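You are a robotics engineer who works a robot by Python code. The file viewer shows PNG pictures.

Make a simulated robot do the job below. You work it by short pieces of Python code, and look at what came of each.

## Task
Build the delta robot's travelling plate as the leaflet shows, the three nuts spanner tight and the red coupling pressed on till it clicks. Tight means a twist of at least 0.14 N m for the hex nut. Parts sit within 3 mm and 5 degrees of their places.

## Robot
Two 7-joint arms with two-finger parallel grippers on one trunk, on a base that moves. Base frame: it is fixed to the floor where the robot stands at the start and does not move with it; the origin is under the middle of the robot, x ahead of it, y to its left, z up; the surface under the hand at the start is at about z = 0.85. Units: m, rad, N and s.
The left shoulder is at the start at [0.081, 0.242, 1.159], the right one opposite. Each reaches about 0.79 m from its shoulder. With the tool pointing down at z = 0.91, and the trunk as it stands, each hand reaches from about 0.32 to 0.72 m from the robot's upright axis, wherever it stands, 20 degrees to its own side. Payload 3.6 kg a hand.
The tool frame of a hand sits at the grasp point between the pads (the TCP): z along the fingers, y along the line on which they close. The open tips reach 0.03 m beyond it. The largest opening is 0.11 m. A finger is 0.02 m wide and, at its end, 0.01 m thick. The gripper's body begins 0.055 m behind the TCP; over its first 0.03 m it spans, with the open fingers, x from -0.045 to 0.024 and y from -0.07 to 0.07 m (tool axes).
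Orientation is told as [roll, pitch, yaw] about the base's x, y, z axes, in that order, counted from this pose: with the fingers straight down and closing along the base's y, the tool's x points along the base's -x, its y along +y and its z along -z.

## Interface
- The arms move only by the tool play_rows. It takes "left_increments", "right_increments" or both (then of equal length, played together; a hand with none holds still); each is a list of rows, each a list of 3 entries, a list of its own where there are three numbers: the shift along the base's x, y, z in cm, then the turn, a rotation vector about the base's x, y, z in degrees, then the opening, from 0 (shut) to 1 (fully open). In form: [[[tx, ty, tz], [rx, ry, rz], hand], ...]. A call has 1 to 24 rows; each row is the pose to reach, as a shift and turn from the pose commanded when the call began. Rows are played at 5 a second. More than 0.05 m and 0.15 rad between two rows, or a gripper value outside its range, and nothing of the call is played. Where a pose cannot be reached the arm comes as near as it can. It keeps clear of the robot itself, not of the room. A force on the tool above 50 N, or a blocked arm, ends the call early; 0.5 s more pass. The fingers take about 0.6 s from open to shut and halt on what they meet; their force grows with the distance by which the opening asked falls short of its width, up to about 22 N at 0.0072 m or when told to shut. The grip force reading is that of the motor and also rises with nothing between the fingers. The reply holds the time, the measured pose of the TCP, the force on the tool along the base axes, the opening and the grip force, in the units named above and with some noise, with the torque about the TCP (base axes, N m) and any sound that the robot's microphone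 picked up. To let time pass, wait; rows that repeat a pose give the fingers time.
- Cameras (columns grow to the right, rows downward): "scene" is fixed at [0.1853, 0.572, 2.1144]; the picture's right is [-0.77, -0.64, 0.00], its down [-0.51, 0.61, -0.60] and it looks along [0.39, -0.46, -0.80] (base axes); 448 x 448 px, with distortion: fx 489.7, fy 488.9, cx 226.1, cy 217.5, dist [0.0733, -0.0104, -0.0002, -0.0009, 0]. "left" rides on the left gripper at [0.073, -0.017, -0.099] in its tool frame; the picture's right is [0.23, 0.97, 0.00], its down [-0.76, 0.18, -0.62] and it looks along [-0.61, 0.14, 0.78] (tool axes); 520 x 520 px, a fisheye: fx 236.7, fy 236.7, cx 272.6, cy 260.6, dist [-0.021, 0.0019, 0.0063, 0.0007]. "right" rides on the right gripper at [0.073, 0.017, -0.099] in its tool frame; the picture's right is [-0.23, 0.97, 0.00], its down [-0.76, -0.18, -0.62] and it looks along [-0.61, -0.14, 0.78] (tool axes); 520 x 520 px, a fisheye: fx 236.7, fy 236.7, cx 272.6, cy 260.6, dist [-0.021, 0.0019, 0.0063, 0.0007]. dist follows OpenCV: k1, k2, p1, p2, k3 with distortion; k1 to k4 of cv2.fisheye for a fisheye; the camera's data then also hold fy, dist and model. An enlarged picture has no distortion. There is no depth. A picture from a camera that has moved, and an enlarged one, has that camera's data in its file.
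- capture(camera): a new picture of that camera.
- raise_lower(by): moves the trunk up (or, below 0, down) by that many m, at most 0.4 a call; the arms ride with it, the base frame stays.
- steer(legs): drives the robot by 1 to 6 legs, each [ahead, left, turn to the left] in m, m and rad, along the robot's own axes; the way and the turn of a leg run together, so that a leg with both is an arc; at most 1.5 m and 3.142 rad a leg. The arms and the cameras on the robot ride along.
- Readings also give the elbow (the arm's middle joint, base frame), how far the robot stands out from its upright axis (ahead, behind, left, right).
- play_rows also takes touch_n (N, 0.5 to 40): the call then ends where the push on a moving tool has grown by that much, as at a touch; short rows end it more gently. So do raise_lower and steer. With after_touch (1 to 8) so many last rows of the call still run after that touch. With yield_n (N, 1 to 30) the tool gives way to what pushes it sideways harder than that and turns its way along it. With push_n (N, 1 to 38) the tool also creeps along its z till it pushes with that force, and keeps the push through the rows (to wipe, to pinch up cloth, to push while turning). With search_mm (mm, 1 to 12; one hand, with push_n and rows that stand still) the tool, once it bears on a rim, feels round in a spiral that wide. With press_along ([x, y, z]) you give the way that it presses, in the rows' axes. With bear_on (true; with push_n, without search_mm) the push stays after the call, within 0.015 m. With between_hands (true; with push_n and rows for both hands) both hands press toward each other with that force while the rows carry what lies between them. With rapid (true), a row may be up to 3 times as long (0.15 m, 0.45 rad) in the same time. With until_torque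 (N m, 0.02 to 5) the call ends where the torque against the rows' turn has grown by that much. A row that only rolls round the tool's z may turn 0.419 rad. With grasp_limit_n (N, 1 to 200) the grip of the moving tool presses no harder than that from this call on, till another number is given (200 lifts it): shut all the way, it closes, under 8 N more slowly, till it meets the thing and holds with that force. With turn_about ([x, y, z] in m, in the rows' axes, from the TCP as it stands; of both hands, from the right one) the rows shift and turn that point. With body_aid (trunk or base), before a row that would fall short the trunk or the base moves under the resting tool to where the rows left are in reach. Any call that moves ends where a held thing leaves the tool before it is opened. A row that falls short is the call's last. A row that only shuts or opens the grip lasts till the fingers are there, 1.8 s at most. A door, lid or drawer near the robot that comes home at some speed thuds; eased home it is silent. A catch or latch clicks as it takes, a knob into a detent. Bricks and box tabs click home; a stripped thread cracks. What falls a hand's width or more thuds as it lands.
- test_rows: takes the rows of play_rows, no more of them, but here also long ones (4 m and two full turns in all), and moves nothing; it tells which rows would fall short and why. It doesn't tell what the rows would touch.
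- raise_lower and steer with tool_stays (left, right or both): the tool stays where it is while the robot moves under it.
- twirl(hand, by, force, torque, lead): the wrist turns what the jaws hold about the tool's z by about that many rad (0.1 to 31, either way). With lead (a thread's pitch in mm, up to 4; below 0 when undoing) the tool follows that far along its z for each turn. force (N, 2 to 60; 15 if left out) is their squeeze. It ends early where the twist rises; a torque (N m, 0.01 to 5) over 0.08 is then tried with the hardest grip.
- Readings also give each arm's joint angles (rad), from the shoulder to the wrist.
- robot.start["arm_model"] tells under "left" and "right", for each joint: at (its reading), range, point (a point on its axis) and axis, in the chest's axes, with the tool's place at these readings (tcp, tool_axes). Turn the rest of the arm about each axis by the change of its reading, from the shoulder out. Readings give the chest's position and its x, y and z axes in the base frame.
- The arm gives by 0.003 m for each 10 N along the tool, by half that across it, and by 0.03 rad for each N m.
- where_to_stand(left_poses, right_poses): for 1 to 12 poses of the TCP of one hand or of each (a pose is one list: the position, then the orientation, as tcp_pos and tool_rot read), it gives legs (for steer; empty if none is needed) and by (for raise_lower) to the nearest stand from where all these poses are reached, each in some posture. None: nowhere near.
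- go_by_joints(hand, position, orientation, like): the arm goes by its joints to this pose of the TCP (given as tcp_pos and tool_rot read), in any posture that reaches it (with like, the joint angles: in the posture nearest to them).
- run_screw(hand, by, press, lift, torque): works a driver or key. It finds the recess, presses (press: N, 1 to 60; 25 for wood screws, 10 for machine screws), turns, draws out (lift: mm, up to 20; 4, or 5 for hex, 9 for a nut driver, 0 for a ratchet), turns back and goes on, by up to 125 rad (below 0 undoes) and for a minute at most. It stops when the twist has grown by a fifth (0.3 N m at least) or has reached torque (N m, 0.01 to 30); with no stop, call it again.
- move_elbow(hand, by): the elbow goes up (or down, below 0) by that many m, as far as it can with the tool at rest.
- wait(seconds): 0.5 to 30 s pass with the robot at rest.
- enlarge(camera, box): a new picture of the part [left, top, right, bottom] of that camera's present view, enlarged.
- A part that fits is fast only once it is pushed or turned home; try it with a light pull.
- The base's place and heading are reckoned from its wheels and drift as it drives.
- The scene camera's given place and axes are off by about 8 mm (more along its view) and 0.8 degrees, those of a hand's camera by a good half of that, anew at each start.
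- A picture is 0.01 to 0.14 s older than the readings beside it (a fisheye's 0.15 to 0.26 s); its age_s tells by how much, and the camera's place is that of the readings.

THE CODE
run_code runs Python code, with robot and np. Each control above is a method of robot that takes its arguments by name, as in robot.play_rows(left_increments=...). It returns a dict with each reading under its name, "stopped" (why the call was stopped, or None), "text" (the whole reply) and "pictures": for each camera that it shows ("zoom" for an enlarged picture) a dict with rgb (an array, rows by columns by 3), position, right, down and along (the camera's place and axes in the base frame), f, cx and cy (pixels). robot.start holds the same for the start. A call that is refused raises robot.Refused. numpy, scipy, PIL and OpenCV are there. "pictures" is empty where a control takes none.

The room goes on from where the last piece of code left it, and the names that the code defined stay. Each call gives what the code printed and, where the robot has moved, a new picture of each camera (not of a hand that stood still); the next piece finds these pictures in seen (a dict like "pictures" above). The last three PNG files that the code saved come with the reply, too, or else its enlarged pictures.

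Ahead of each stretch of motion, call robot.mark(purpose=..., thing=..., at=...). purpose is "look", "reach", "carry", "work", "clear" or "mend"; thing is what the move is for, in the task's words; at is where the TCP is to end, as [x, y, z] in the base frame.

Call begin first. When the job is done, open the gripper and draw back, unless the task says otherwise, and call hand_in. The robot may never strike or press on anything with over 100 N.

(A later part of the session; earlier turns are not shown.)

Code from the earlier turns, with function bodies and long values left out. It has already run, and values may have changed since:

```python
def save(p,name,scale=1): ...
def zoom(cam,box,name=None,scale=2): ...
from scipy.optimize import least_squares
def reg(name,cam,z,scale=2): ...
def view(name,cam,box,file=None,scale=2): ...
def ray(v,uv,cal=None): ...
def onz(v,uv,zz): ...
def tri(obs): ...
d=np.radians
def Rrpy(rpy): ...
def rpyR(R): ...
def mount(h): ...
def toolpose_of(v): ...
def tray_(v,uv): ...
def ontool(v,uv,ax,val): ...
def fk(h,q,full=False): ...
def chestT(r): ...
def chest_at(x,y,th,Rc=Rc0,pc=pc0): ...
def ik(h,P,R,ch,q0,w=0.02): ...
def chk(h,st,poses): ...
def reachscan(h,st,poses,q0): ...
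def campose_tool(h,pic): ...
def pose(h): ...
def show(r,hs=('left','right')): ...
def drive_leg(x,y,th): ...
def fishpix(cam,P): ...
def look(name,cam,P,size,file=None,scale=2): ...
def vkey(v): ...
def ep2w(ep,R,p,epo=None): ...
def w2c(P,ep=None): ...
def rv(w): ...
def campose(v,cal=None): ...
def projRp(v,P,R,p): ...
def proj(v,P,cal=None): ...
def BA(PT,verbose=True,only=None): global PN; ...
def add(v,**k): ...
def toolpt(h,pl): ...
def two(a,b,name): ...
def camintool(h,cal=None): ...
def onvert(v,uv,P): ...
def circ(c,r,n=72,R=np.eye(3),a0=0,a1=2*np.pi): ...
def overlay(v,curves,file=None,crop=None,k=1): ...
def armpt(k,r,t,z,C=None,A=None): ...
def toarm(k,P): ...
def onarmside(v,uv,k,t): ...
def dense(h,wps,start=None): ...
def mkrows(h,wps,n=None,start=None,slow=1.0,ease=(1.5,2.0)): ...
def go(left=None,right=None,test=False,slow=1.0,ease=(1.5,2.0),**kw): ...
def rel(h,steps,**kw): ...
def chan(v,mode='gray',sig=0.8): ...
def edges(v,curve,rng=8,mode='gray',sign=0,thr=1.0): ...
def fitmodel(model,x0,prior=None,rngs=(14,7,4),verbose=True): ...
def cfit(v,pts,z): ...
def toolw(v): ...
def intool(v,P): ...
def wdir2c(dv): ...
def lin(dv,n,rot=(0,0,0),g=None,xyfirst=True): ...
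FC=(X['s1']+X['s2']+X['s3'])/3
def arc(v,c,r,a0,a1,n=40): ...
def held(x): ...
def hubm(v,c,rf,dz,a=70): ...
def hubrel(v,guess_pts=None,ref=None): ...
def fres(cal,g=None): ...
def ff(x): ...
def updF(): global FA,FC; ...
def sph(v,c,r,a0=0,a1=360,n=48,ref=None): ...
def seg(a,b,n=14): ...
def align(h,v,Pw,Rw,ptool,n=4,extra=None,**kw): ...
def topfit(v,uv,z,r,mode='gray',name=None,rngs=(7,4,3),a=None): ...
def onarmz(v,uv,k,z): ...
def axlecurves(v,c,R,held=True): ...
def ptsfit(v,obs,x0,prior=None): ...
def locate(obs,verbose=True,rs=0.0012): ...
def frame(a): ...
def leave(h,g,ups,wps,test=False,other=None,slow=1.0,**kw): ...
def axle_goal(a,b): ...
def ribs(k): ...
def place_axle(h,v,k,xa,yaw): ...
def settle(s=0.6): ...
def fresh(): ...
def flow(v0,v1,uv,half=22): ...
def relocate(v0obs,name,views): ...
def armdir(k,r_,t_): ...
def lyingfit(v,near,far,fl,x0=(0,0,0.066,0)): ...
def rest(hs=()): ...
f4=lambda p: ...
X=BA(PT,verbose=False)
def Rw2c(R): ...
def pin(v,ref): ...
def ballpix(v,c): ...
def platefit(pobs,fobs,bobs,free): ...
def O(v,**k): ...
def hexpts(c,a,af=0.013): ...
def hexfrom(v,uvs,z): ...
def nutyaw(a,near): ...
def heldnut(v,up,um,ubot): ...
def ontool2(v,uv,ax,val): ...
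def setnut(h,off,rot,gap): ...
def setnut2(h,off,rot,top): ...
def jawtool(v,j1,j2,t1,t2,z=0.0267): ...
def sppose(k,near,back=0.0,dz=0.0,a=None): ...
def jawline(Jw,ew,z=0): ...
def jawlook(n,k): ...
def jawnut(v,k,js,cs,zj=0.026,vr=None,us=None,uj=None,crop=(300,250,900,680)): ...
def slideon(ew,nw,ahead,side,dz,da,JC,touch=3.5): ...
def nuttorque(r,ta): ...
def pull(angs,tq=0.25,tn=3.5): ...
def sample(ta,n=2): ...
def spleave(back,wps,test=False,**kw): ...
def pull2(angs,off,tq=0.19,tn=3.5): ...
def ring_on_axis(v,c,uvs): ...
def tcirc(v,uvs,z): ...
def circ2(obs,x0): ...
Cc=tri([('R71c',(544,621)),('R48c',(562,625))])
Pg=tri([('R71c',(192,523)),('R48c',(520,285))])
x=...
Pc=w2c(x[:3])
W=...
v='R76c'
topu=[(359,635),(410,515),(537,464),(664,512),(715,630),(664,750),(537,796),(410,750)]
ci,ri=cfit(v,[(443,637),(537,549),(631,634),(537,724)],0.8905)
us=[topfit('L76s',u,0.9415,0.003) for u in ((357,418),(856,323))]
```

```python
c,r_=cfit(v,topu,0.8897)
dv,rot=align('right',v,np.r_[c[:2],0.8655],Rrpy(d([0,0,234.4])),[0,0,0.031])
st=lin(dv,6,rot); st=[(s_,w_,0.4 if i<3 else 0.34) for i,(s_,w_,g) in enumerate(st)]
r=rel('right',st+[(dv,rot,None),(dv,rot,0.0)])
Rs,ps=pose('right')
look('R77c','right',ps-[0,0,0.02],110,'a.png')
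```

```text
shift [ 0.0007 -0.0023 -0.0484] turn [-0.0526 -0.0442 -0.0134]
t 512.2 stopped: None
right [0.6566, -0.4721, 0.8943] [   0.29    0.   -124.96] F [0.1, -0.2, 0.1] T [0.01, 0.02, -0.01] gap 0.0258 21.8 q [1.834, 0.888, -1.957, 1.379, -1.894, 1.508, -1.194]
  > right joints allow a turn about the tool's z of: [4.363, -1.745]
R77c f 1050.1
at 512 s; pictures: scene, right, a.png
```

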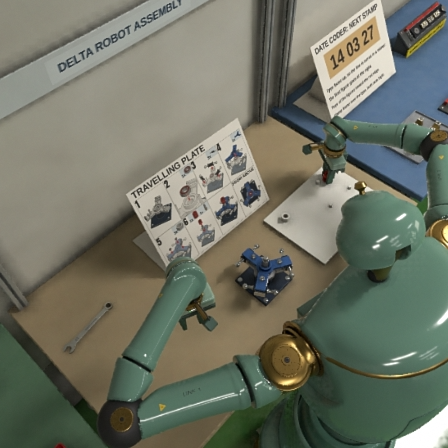

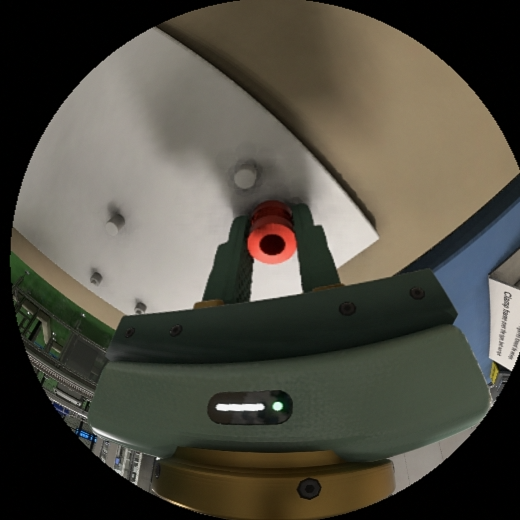

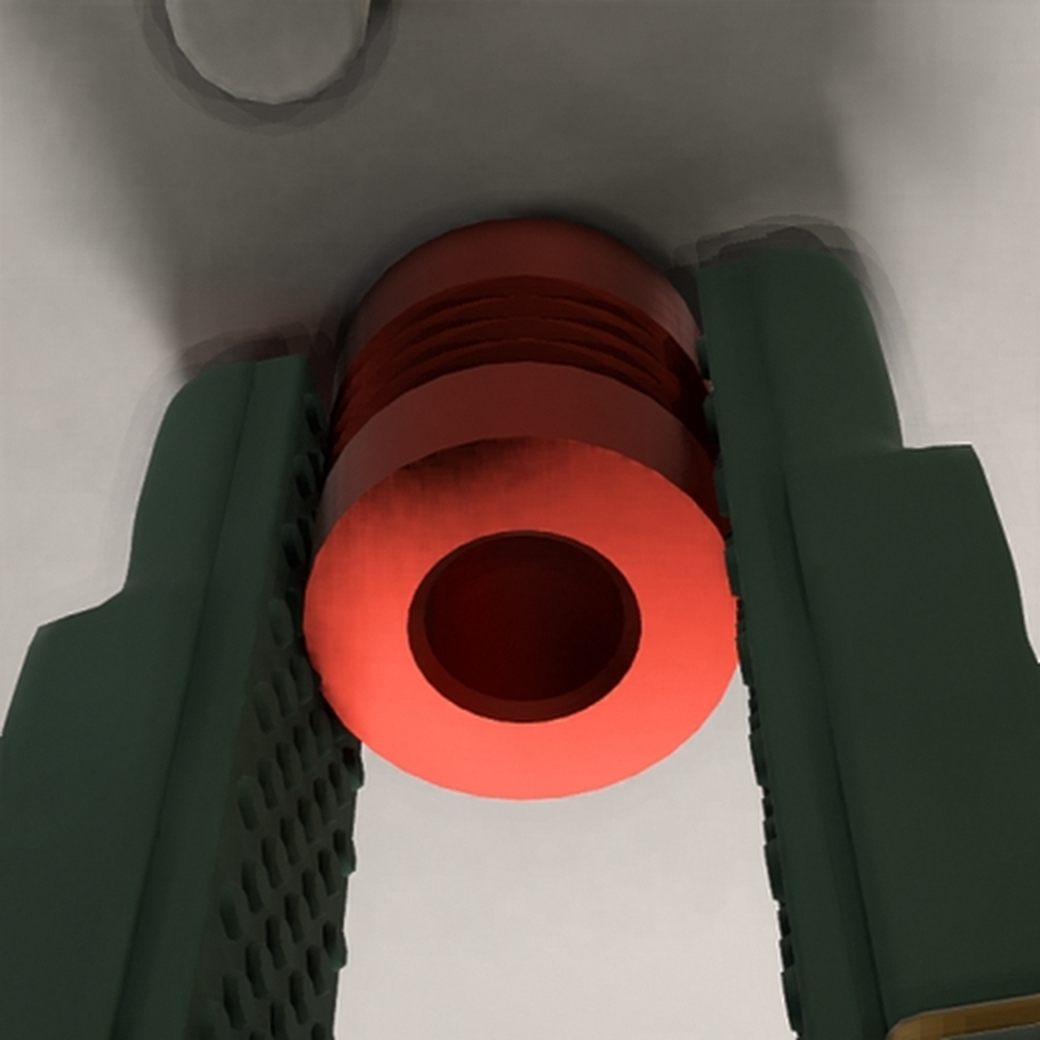

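```python
topu=[(304,615),(350,510),(430,455),(522,437),(620,456),(700,517),(735,590),(690,740),(520,800),(360,740)]
for zt in (0.004,0.005,0.006): print(tcirc('R77c',topu,zt))
for zb in (0.034,0.035,0.036): print(tcirc('R77c',[(352,325),(390,270),(450,232),(525,217),(600,230),(660,270),(695,320)],zb))
Pf=w2c(np.r_[FC[:2],0])+[-0.0003,-0.001,0]
robot.mark(purpose='carry',thing='red coupling',at=[float(Pf[0]),float(Pf[1]),1.0])
W=[([0.652,-0.44,0.975],[0,0,236],None),([0.625,-0.27,1.025],[0,0,240],None),([Pf[0]+0.008,Pf[1]-0.04,1.036],[0,0,244],None),([Pf[0],Pf[1],1.024],[0,0,245],None)]
r=leave('right',0.0,[0.005,0.022],W)
rest(('right',))
Rs,ps=pose('right')
look('R78c','right',ps+[0,0,-0.04],150,'a.png')
look('L78c','left',w2c(np.r_[FC[:2],0.982]),44,'b.png')
look('S78','scene',np.r_[FC[:2],0.97],44,'c.png')
```

```text
(array([ 0.0012, -0.0002,  0.004 ]), np.float64(0.013380674148751647))
(array([ 0.0005, -0.0003,  0.005 ]), np.float64(0.013507164552607148))
(array([-0.0002, -0.0005,  0.006 ]), np.float64(0.013633654956462665))
(array([0.0015, 0.    , 0.034 ]), np.float64(0.013254969761057743))
(array([ 0.001 , -0.0001,  0.035 ]), np.float64(0.013352587739038376))
(array([ 0.0004, -0.0002,  0.036 ]), np.float64(0.013450205717019012))
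t 515.8 stopped: None
right [0.5869, -0.0341, 1.0231] [  -0.06    0.11 -115.34] F [0.2, -0.9, 0.3] T [0.0, -0.01, 0.0] gap 0.0258 21.9 q [2.018, 0.129, -1.658, 1.827, -1.859, 1.749, -0.253]
  > right joints allow a turn about the tool's z of: [3.84, -2.793]
t 516.3 stopped: None
right [0.5869, -0.0343, 1.023] [  -0.11    0.11 -115.22] F [0.3, 0.5, 0.5] T [0.04, -0.02, 0.0] gap 0.0258 21.7 q [2.016, 0.129, -1.658, 1.829, -1.859, 1.749, -0.255]
R78c f 718.2
L78c f 853.0
S78 f 4988.6
at 516 s; pictures: scene, right, a.png, b.png, c.png
```

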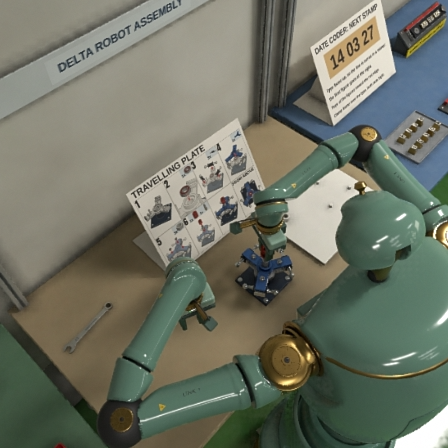

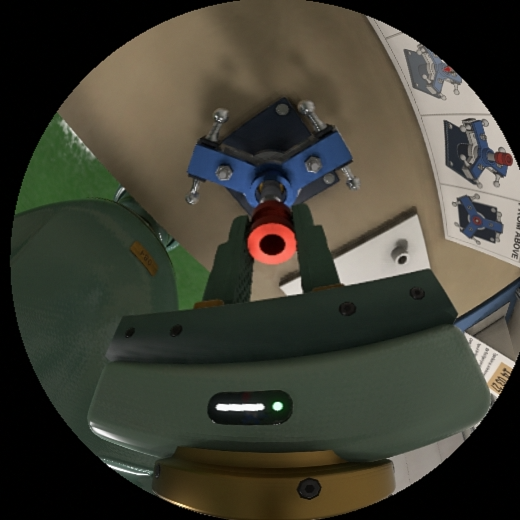

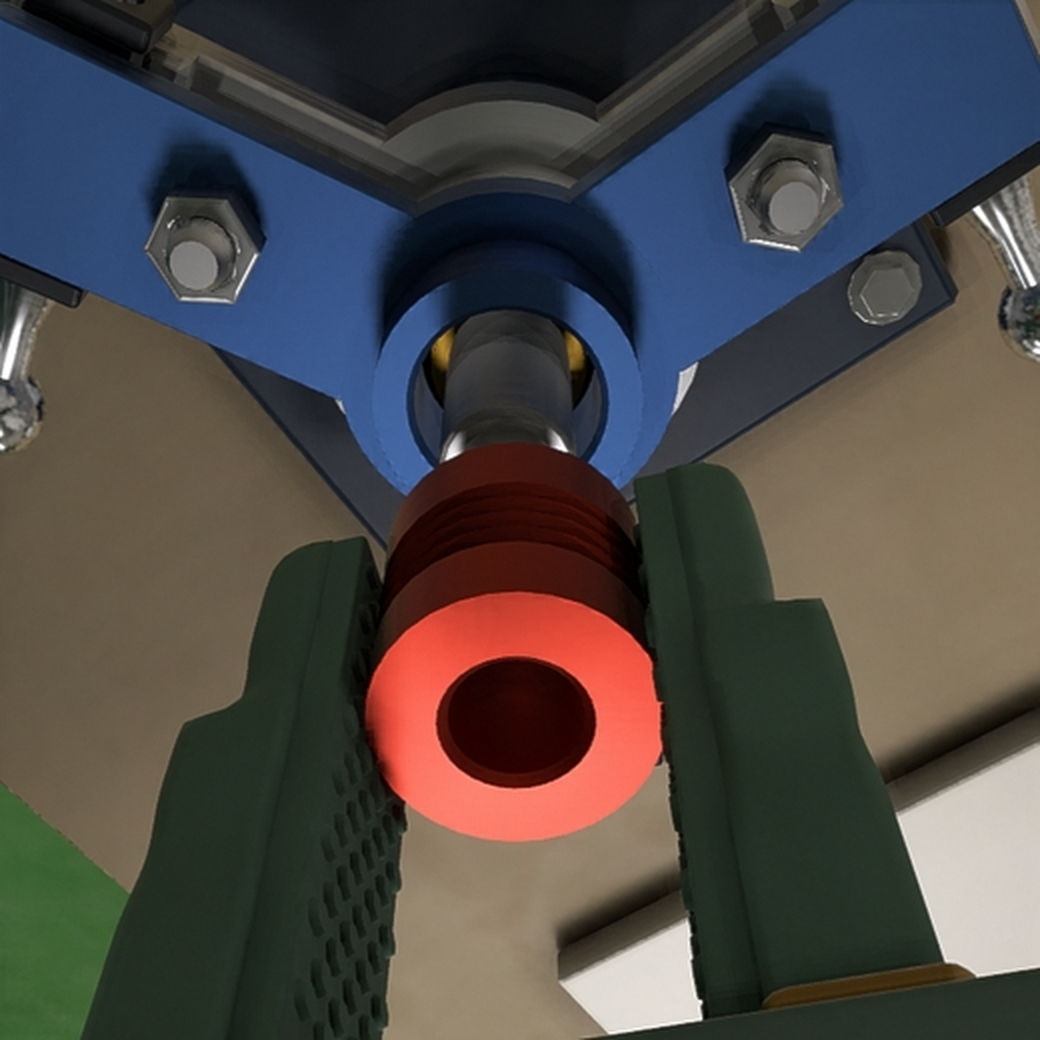

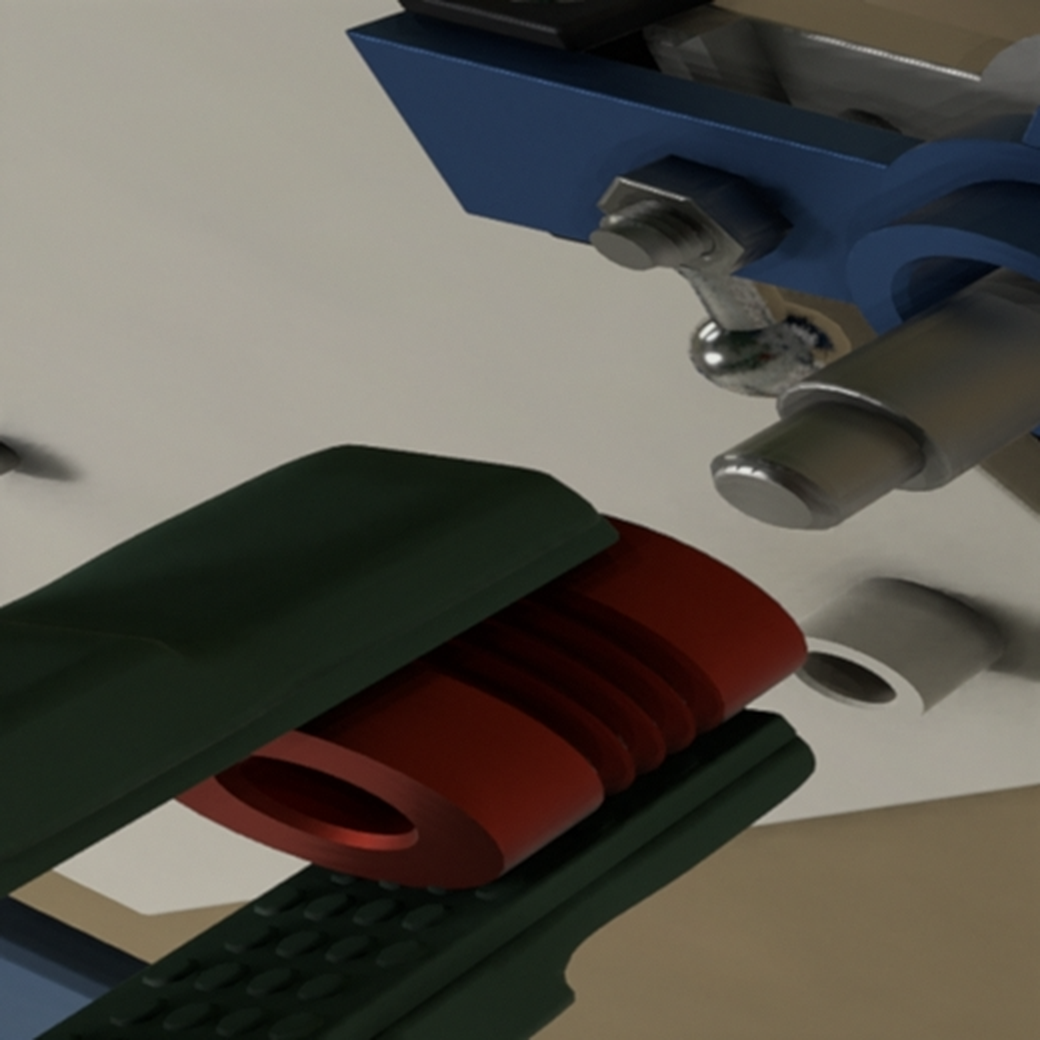

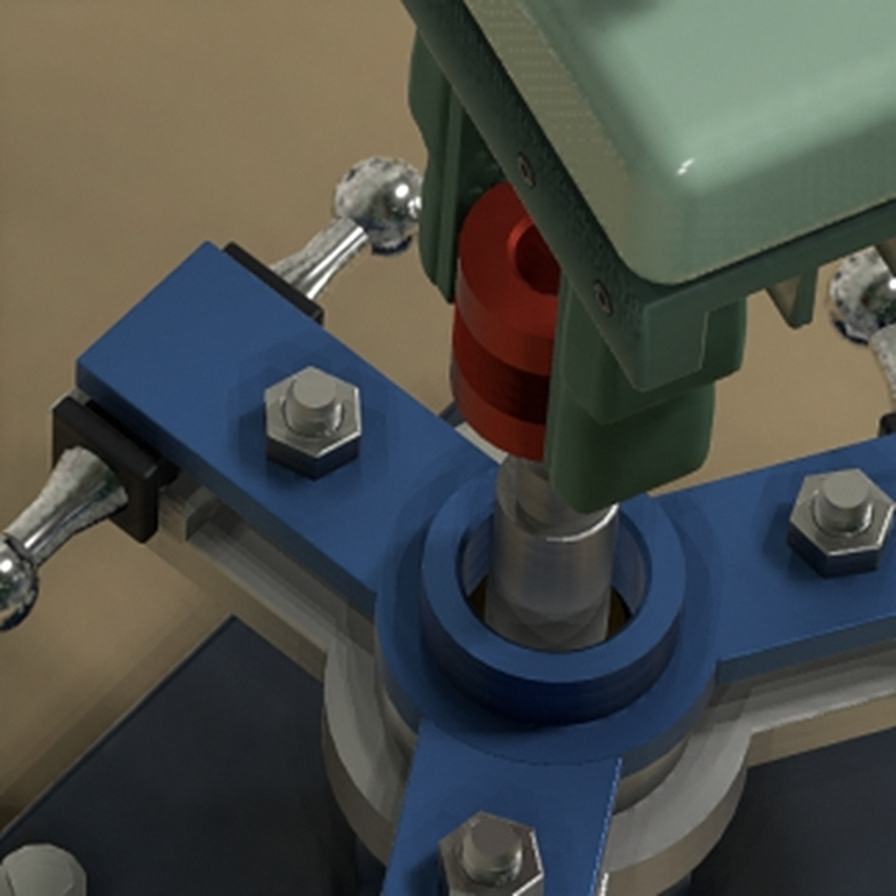

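```python
u3=topfit('R78c',(193,264),0.9415,0.003); u1=topfit('R78c',(794,207),0.9415,0.003)
locate([('R78c',X['s3'],u3),('R78c',X['s1'],u1)])
u2=topfit('L78c',(622,249),0.9415,0.003); locate([('L78c',X['s2'],u2)])
print('shaft top by left',onvert('L78c',(763,500),FC[:2]),onz('L78c',(763,500),0.9746))
print('shoulder by right',cfit('R78c',[(441,455),(460,425),(508,407),(555,422),(577,452)],0.963))
print('blue',cfit('R78c',[(372,400),(400,322),(505,265),(610,312),(643,400),(622,480),(395,485)],0.941))
xt=circ2([('R78c',[(366,712),(410,630),(515,592),(620,625),(663,715),(620,805),(515,841),(410,805)]),('L78c',[(300,733),(400,770),(470,820),(503,868),(460,889),(370,880),(260,845),(185,805)])],[0.58,-0.04,1.018,0.0135])
xb=circ2([('R78c',[(400,510),(440,467),(510,443),(580,457),(625,505)]),('L78c',[(620,518),(700,548),(770,595),(806,645)])],[0.58,-0.04,0.988,0.0135])
Rt,pt=toolw('R78c'); print(pt,np.degrees(rpyR(Rt)),intool('R78c',xt[:3]),intool('R78c',xb[:3]))
print(xt[:2]-FC[:2],xb[:2]-FC[:2])
```

```text
fit [0.5579 0.     0.003 ] n [36] med res 0.05
fit [ 0.6205 -0.0413  0.003 ] n [36] med res 0.22
PN [ 0.5  0.4 -1.4] [0.   0.01 0.03] res [ 0.1  0.5 -0.1 -0.5]
fit [ 0.5558 -0.0732  0.0029] n [36] med res 0.19
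PN [-1.3 -0.2  0.1] [-0.  0. -0.] res [-0. -0.]
shaft top by left [ 0.5781 -0.0378  0.9746] [ 0.5781 -0.0378  0.9746]
shoulder by right (array([ 0.5785, -0.0383,  0.963 ]), np.float64(0.008626210656530046))
blue (array([ 0.5775, -0.0389,  0.941 ]), np.float64(0.018484396353522295))
[ 0.5806 -0.0369  1.0195  0.0133] [-0.04 -0.05  0.19  0.34 -0.11 -0.01  0.05  0.01  0.03  0.4  -0.62 -0.13 -0.04  0.07  0.13 -0.22]
[ 0.5805 -0.0369  0.9893  0.0133] [-0.02 -0.11  0.11  0.31 -0.14 -0.01  0.19 -0.17 -0.17]
[ 0.5801 -0.0383  1.0231] [  -0.0811    0.0678 -115.7111] [ 0.0015 -0.0001  0.0036] [ 0.0013 -0.0002  0.0338]
[0.0025 0.0009] [0.0024 0.0009]
at 516 s; pictures: none, as the robot has not moved
```

```python
dxy=wdir2c([-0.0023,-0.0009,0]); rot=np.array([0.08,-0.07,0])
Rs,ps=pose('right'); P0=ps.copy()
zs=[0.002,0.006,0.010,0.013,0.015,0.017,0.019,0.021,0.023,0.0245,0.026,0.027]
r=rel('right',[([dxy[0]*min(1,(i+1)/2),dxy[1]*min(1,(i+1)/2),-z_],rot*min(1,(i+1)/2),None) for i,z_ in enumerate(zs)],touch_n=7)
print('down',P0[2]-pose('right')[1][2])
Rs,ps=pose('right')
look('R79c','right',ps+[0,0,-0.03],130,'a.png')
look('L79c','left',w2c(np.r_[FC[:2],0.97]),40,'b.png')
```

```text
t 519.1 stopped: stopped in row 11 (right hand): the force on the tool changed by as much as was asked; the commanded pose now lies on the row's line, as far along as the tool got
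right [0.5841, -0.0351, 1.0027] [  -0.06    0.11 -115.22] F [0.2, -0.3, -0.8] T [0.0, -0.02, 0.01] gap 0.0258 22.0 q [1.979, 0.131, -1.686, 1.85, -1.89, 1.714, -0.22]
  > right joints allow a turn about the tool's z of: [3.665, -2.793]
  > stopped in row 11 (right hand): the force on the tool changed by as much as was asked; the commanded pose now lies on the row's line, as far along as the tool got
down 0.022587616951038836
R79c f 860.7
L79c f 1012.7
at 519 s; pictures: scene, right, a.png, b.png
```

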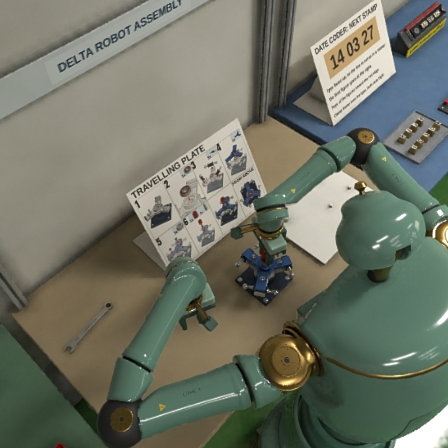

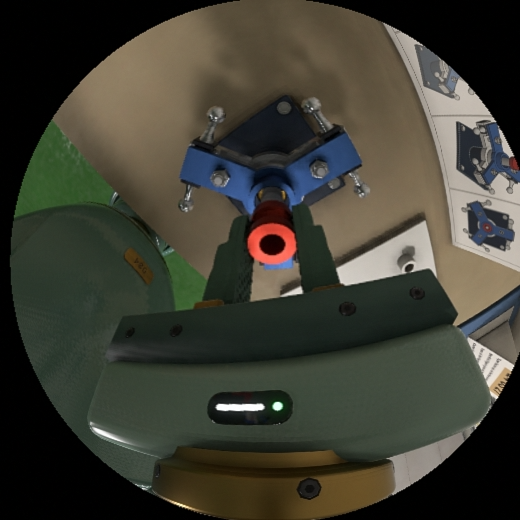

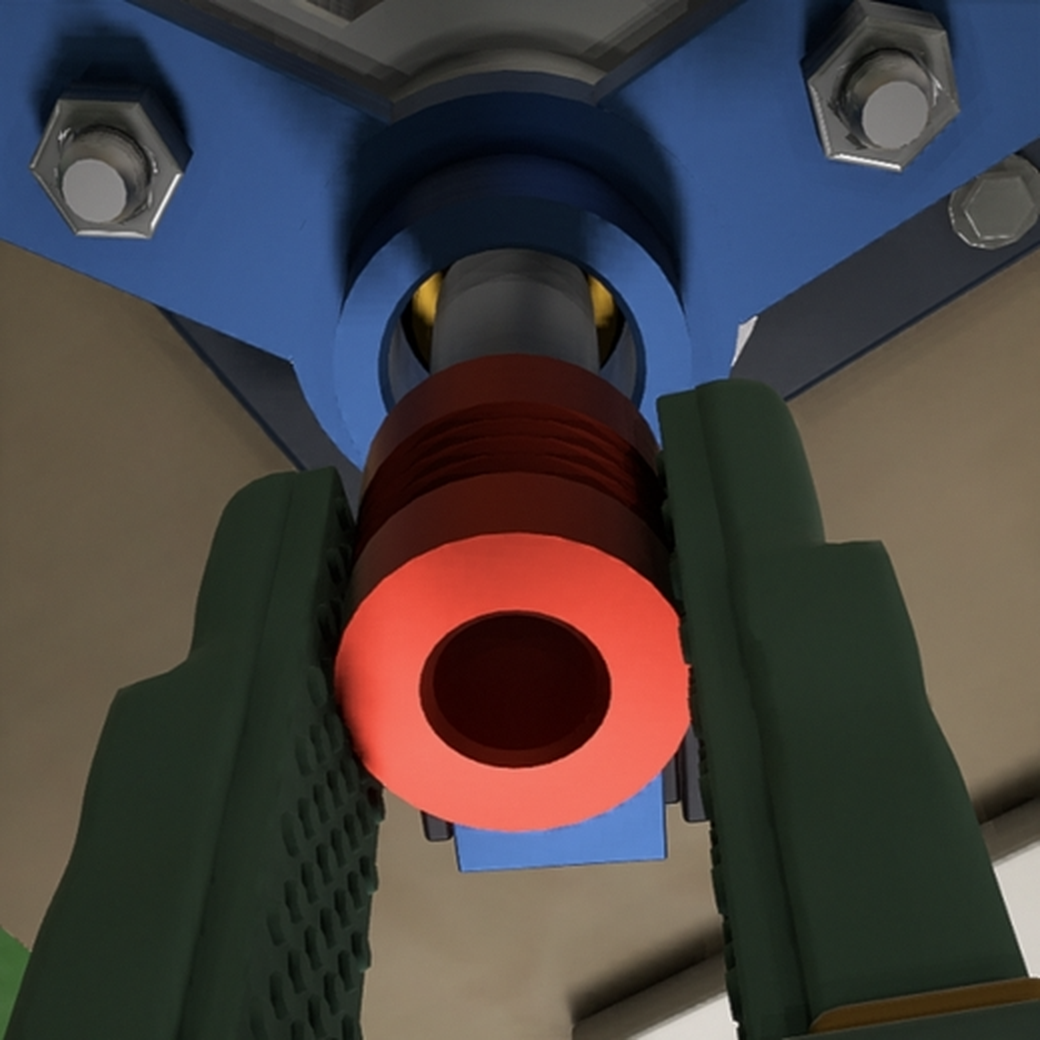

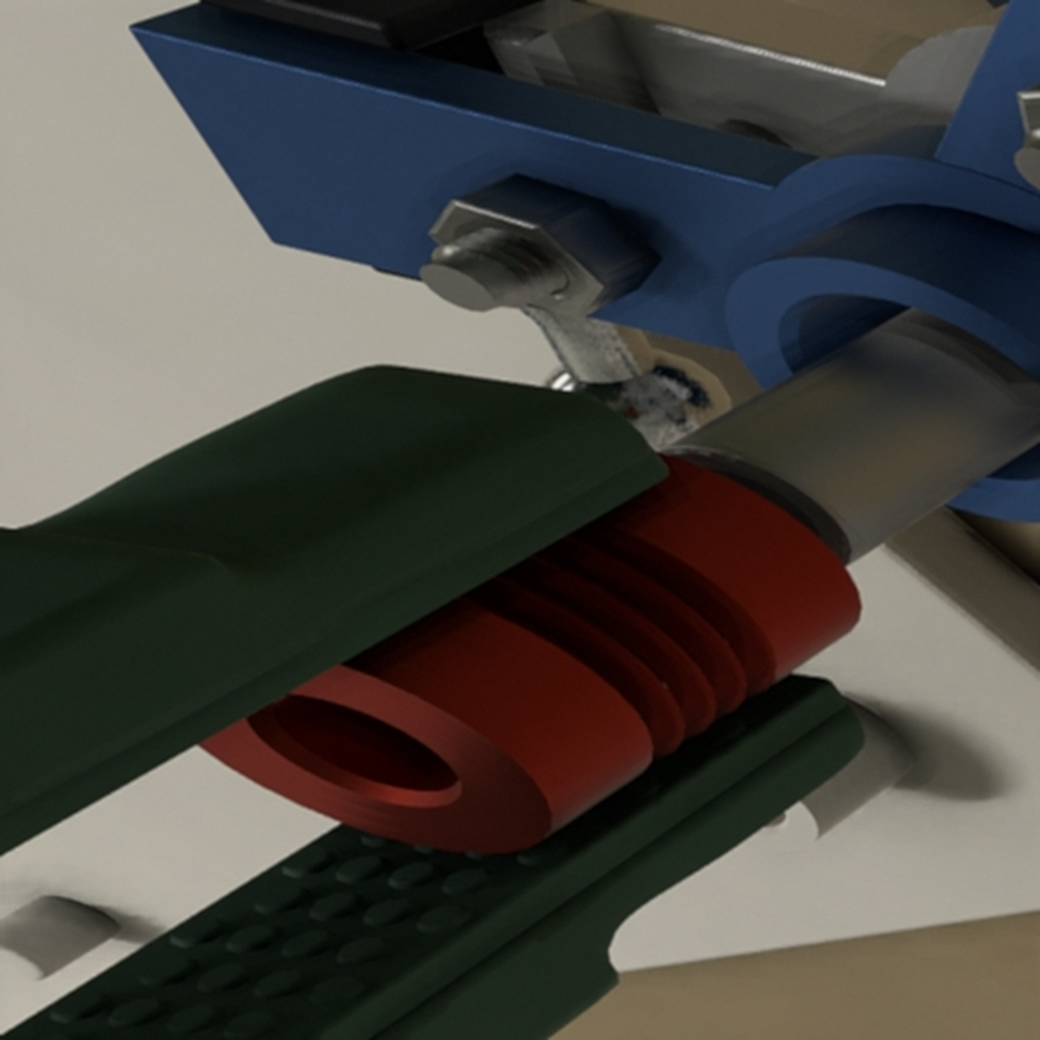

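```python
robot.mark(purpose='work',thing='red coupling',at=[0.5841,-0.0351,0.997])
r=rel('right',[([0,0,0],[0,0,0],None)]*8,push_n=22)
print('down',P0[2]-pose('right')[1][2], r.get('right_mean force'))
Rs,ps=pose('right')
look('R80c','right',ps+[0,0,-0.03],130,'a.png')
look('L80c','left',w2c(np.r_[FC[:2],0.97]),40,'b.png')
```

```text
t 520.9 stopped: None
right [0.5848, -0.0365, 0.9952] [   0.06    0.52 -115.39] F [0.3, -1.1, 18.4] T [0.01, -0.02, -0.05] gap 0.0265 21.8 q [1.962, 0.131, -1.696, 1.855, -1.908, 1.695, -0.204]
  > right joints allow a turn about the tool's z of: [3.665, -2.793]
  > heard: snap
down 0.029762888405841625 [1.42, -0.95, 14.17]
R80c f 862.4
L80c f 1024.9
at 521 s; pictures: scene, right, a.png, b.png
```

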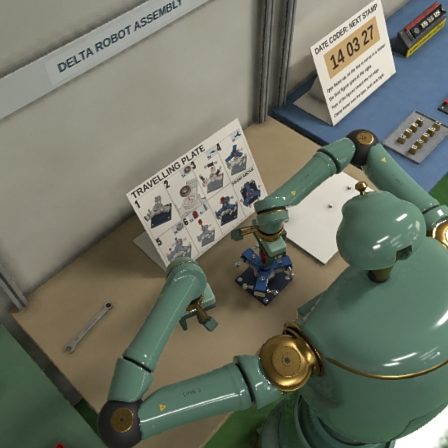

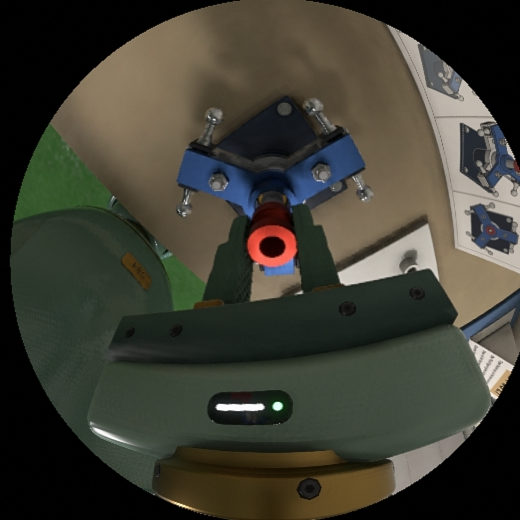

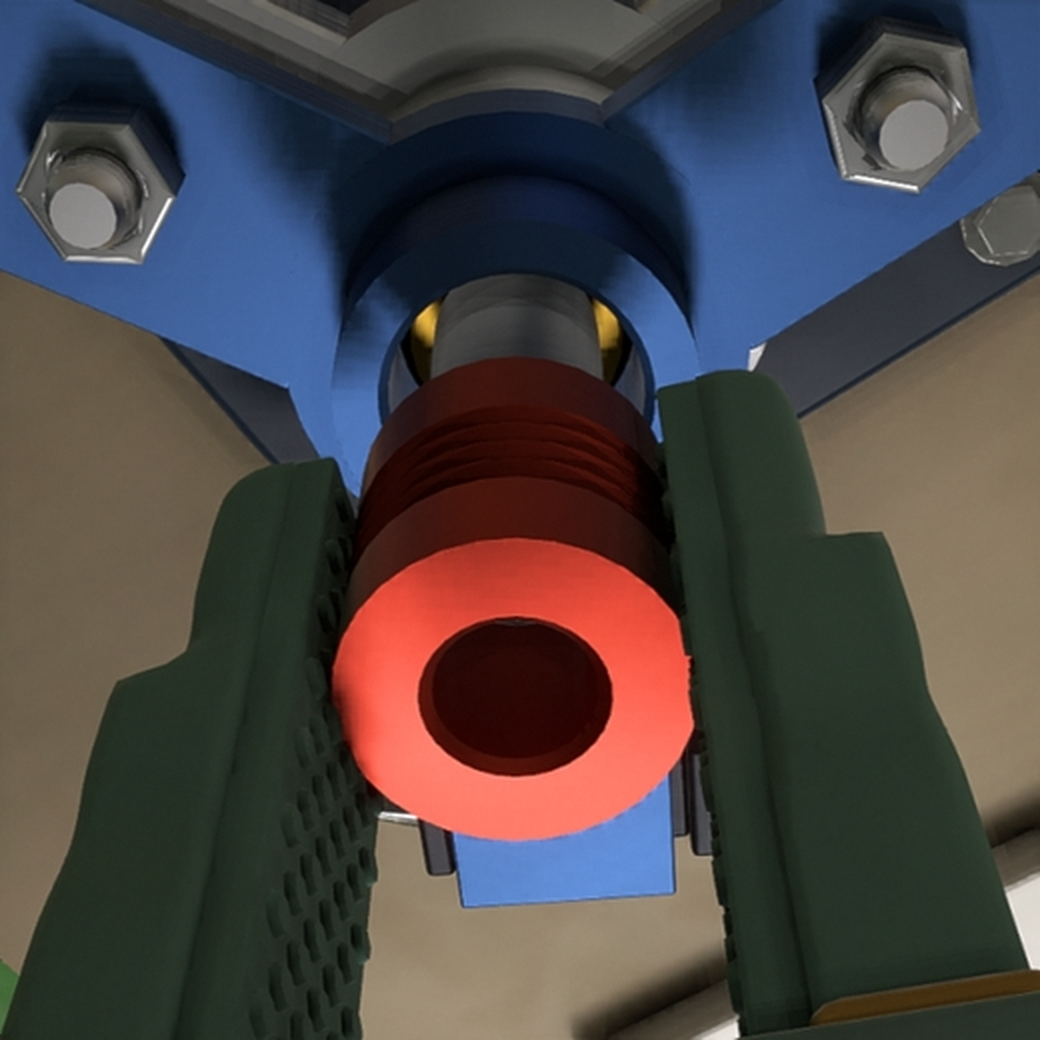

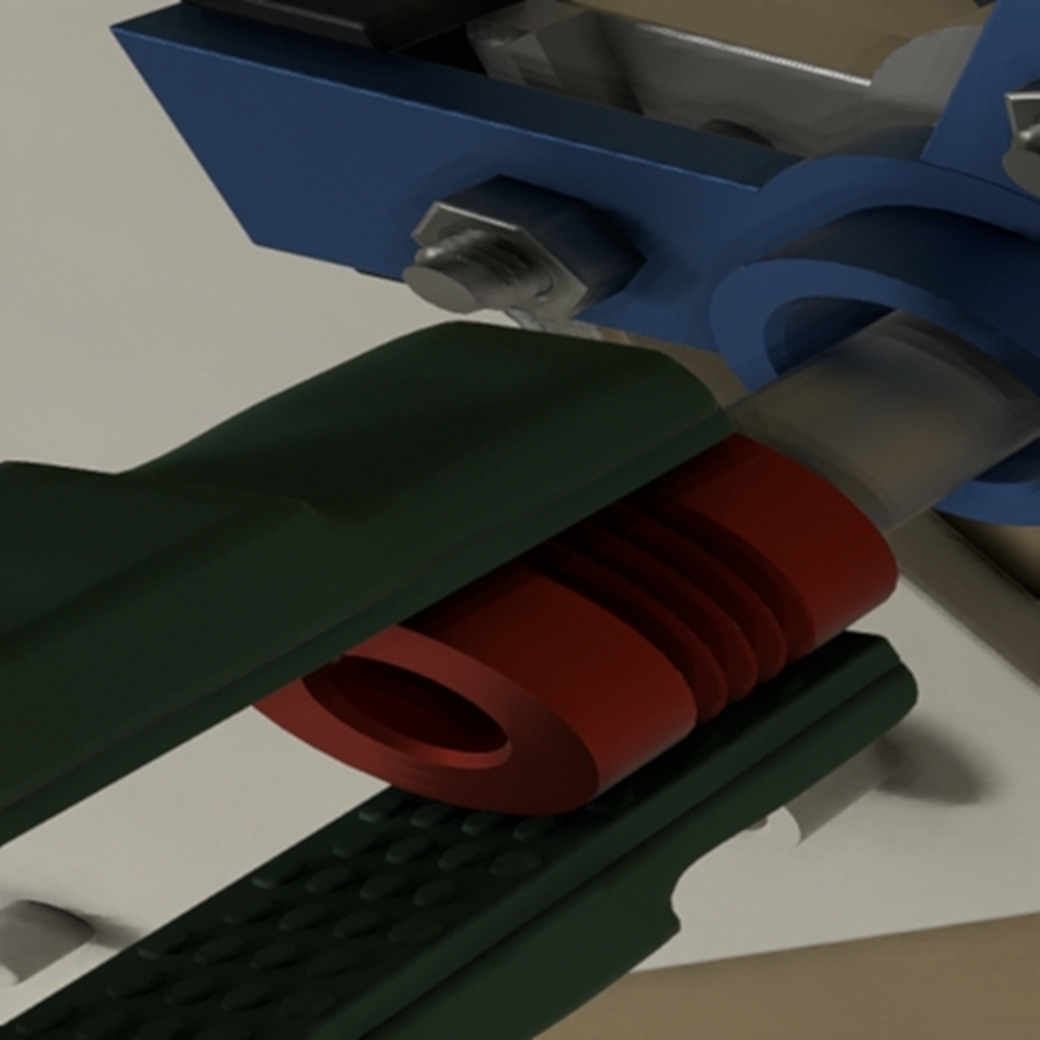

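```python
def coupz(vl,us2,top,bot):
    u2=topfit(vl,us2,0.9415,0.003); locate([(vl,X['s2'],u2)])
    for nm,uvs,z0 in (('top',top,0.993),('bottom',bot,0.963)):
        f=lambda x:[np.hypot(*(onz(vl,u,x[0])[:2]-FC[:2]))-0.0133 for u in uvs]
        s=least_squares(f,[z0],x_scale=0.001); print(nm,np.round(s.x,4),np.round(s.fun*1000,2))
coupz('L80c',(440,288),[(400,625),(490,665),(570,730),(599,785),(550,814),(450,803),(340,762),(265,713)],[(750,437),(820,478),(878,530),(897,575)])
coupz('L79c',(457,286),[(345,665),(440,705),(520,765),(551,820),(500,853),(400,842),(290,802),(210,752)],[(690,460),(770,498),(835,555),(860,605)])
r=rel('right',[([0,0,z_],[0,0,0],None) for z_ in (0.002,0.0045,0.0062,0.0072,0.0072,0.0072)])
print(r.get('right_mean force'))
look('L81c','left',w2c(np.r_[FC[:2],0.96]),40,'b.png')
Rs,ps=pose('right'); look('R81c','right',ps+[0,0,-0.03],130,'a.png')
```

```text
fit [ 0.5551 -0.0771  0.003 ] n [36] med res 0.21
PN [-0.3  0.8 -1.5] [ 0.  0. -0.] res [ 0. -0.]
top [0.9923] [ 0.49  0.53 -0.3   0.05  0.16  0.35  0.42 -0.1 ]
bottom [0.9622] [ 0.2  -0.15 -0.05  0.01]
fit [ 0.5556 -0.0738  0.0029] n [36] med res 0.19
PN [-1.1 -0.1 -0.1] [ 0.  0. -0.] res [-0. -0.]
top [0.9982] [ 0.14  0.52  0.13  0.26  0.47  0.57  0.38 -0.28]
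bottom [0.9679] [-0.07  0.19 -0.18  0.06]
t 522.6 stopped: None
right [0.5848, -0.0368, 0.9951] [  -0.06    0.23 -115.28] F [-0.7, -0.7, 3.8] T [-0.03, 0.04, 0.02] gap 0.026 22.9 q [1.963, 0.131, -1.696, 1.854, -1.902, 1.698, -0.209]
  > right joints allow a turn about the tool's z of: [3.665, -2.793]
[0.07, 0.69, 1.13]
L81c f 1064.3
R81c f 860.7
at 523 s; pictures: scene, b.png, a.png
```

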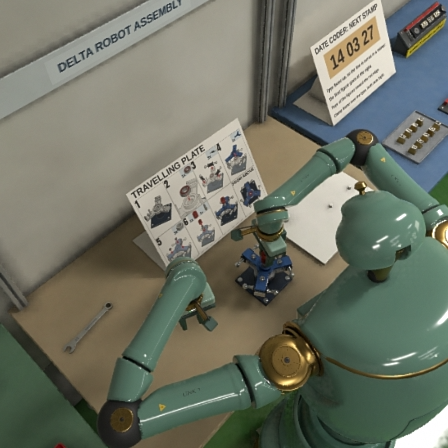

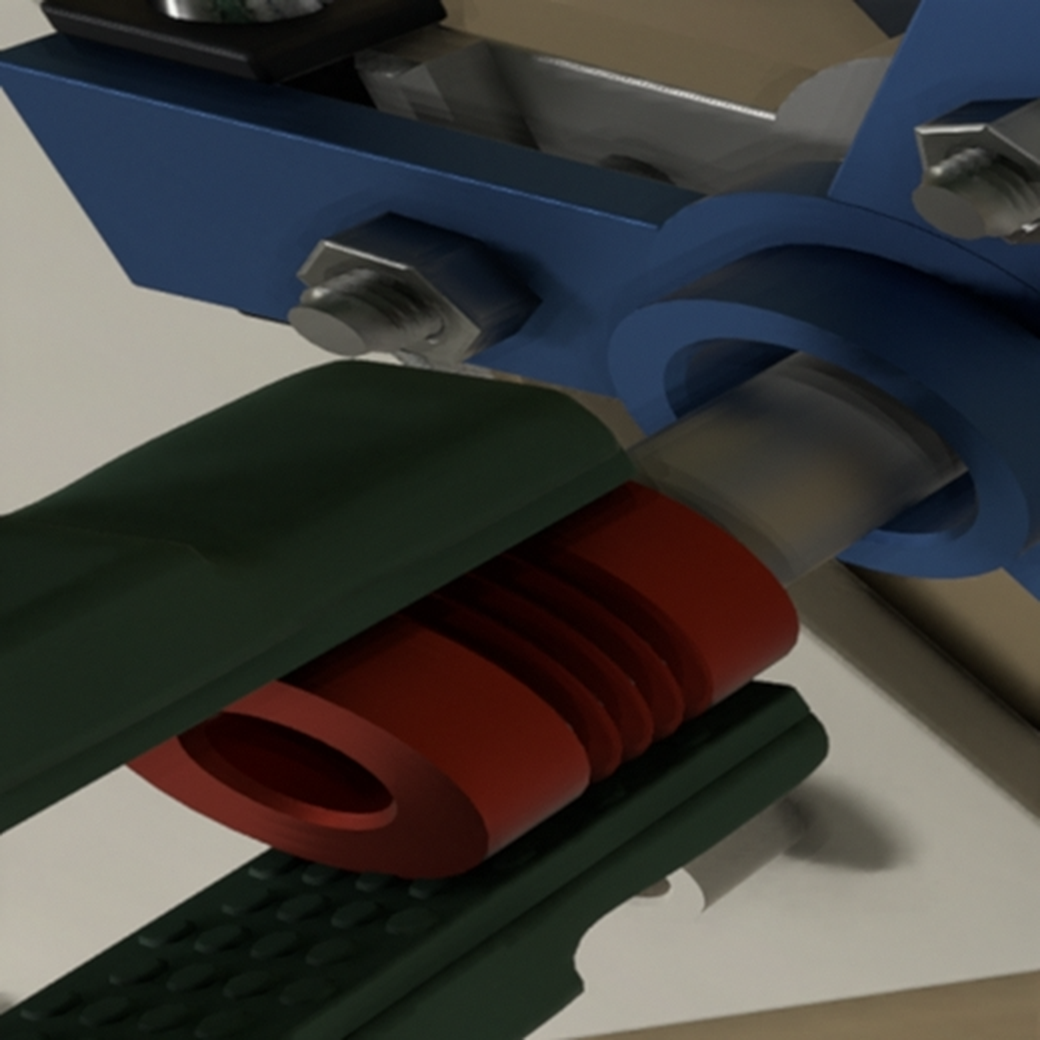

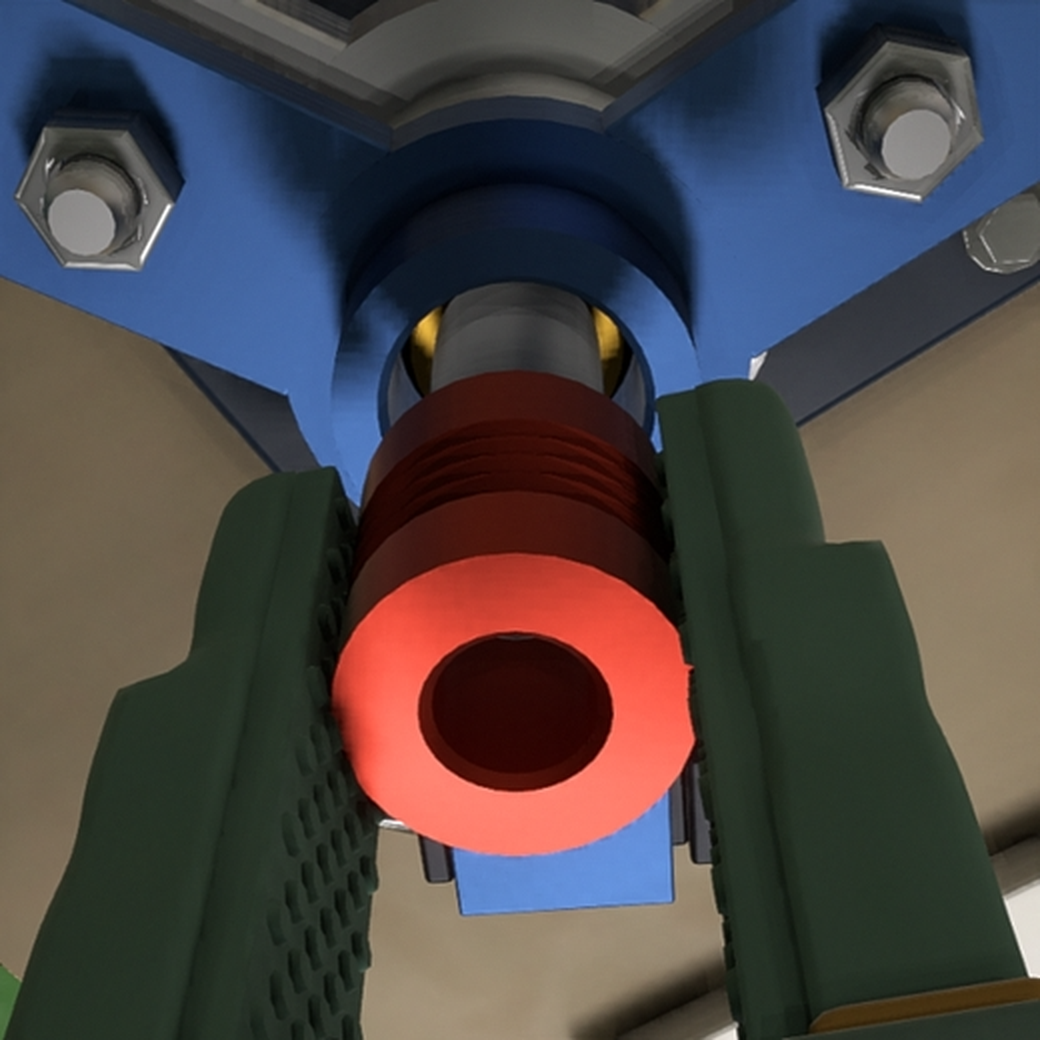

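```python
r=rel('right',[([0,0,z_],[0,0,0],None) for z_ in (0.001,0.002,0.002,0.002,0.002)])
print(r.get('right_mean force'))
look('L82c','left',w2c(np.r_[FC[:2],0.96]),40,'b.png')
Rs,ps=pose('right'); look('R82c','right',ps+[0,0,-0.03],130,'a.png')
```

```text
t 524.3 stopped: None
right [0.5837, -0.0356, 0.9951] [   0.      0.23 -115.28] F [0.9, 0.6, -1.9] T [-0.02, -0.09, 0.01] gap 0.026 22.2 q [1.967, 0.129, -1.695, 1.855, -1.902, 1.7, -0.208]
  > right joints allow a turn about the tool's z of: [3.665, -2.793]
[-0.01, 0.69, -1.4]
L82c f 1064.3
R82c f 860.7
at 524 s; pictures: scene, b.png, a.png
```

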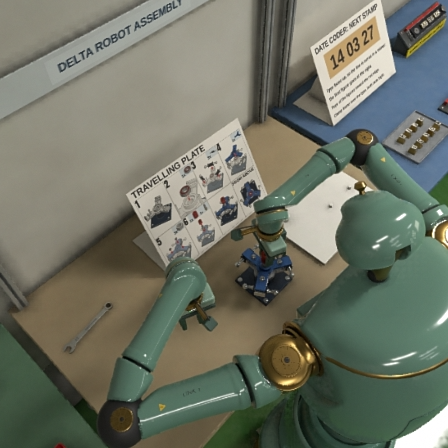

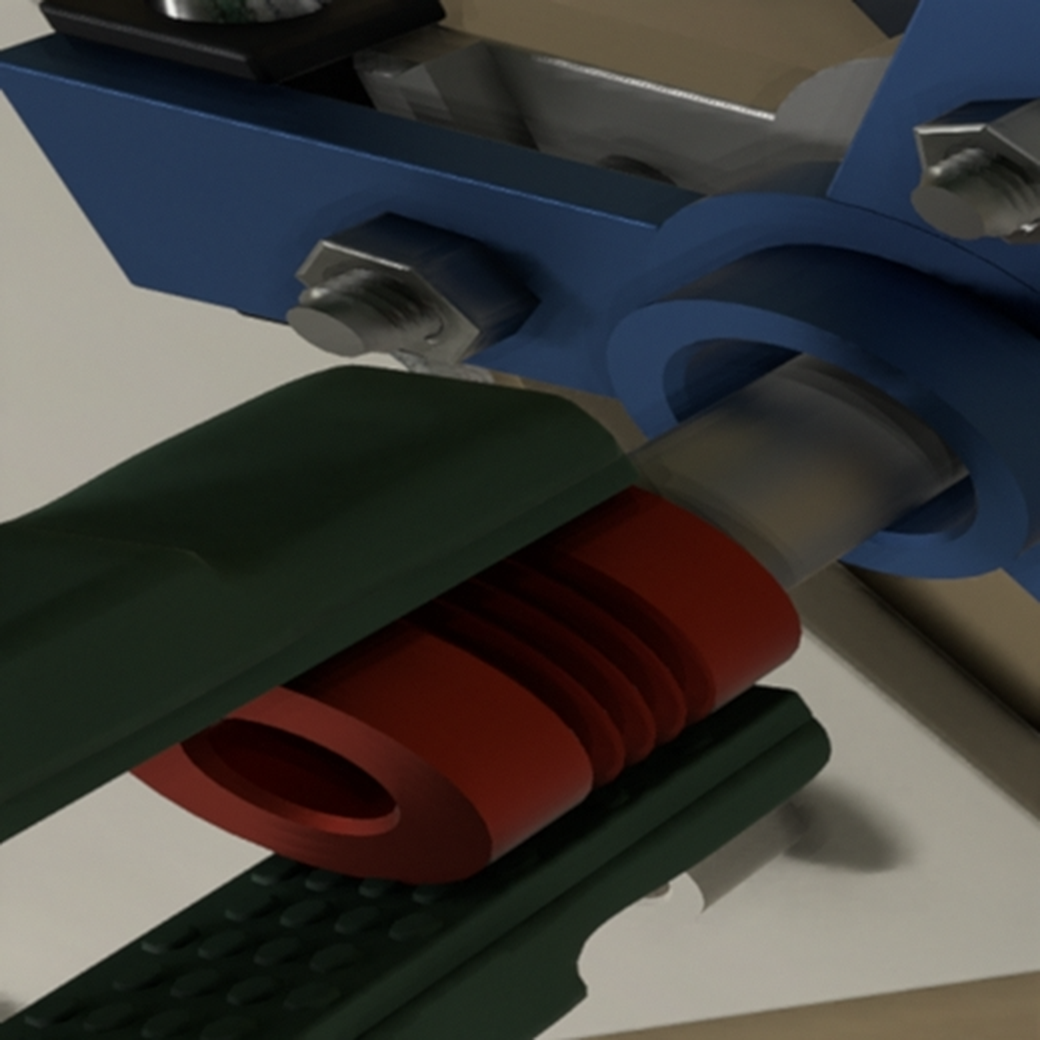

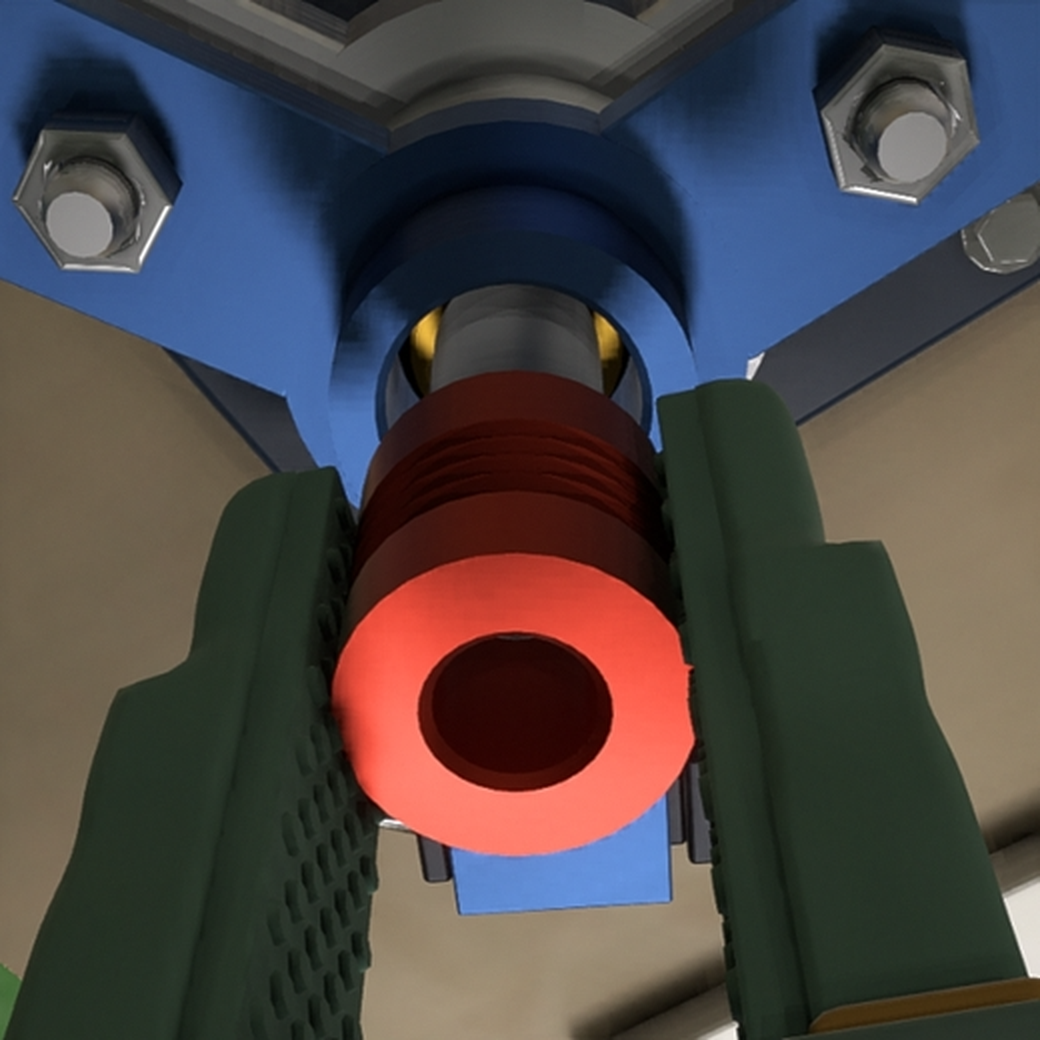

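```python
r=rel('right',[([0,0,z_],[0,0,0],None) for z_ in (0.001,0.002,0.002,0.002,0.002)])
print(r.get('right_mean force'))
look('L83c','left',w2c(np.r_[FC[:2],0.96]),40,'b.png')
Rs,ps=pose('right'); look('R83c','right',ps+[0,0,-0.03],130,'a.png')
```

```text
t 525.4 stopped: None
right [0.5835, -0.0347, 0.9969] [  -0.06    0.23 -115.28] F [1.1, 0.6, -1.0] T [0.09, 0.0, -0.02] gap 0.026 21.8 q [1.969, 0.133, -1.693, 1.855, -1.899, 1.702, -0.211]
  > right joints allow a turn about the tool's z of: [3.665, -2.793]
[0.13, 0.75, -1.23]
L83c f 1064.3
R83c f 860.7
at 525 s; pictures: scene, b.png, a.png
```

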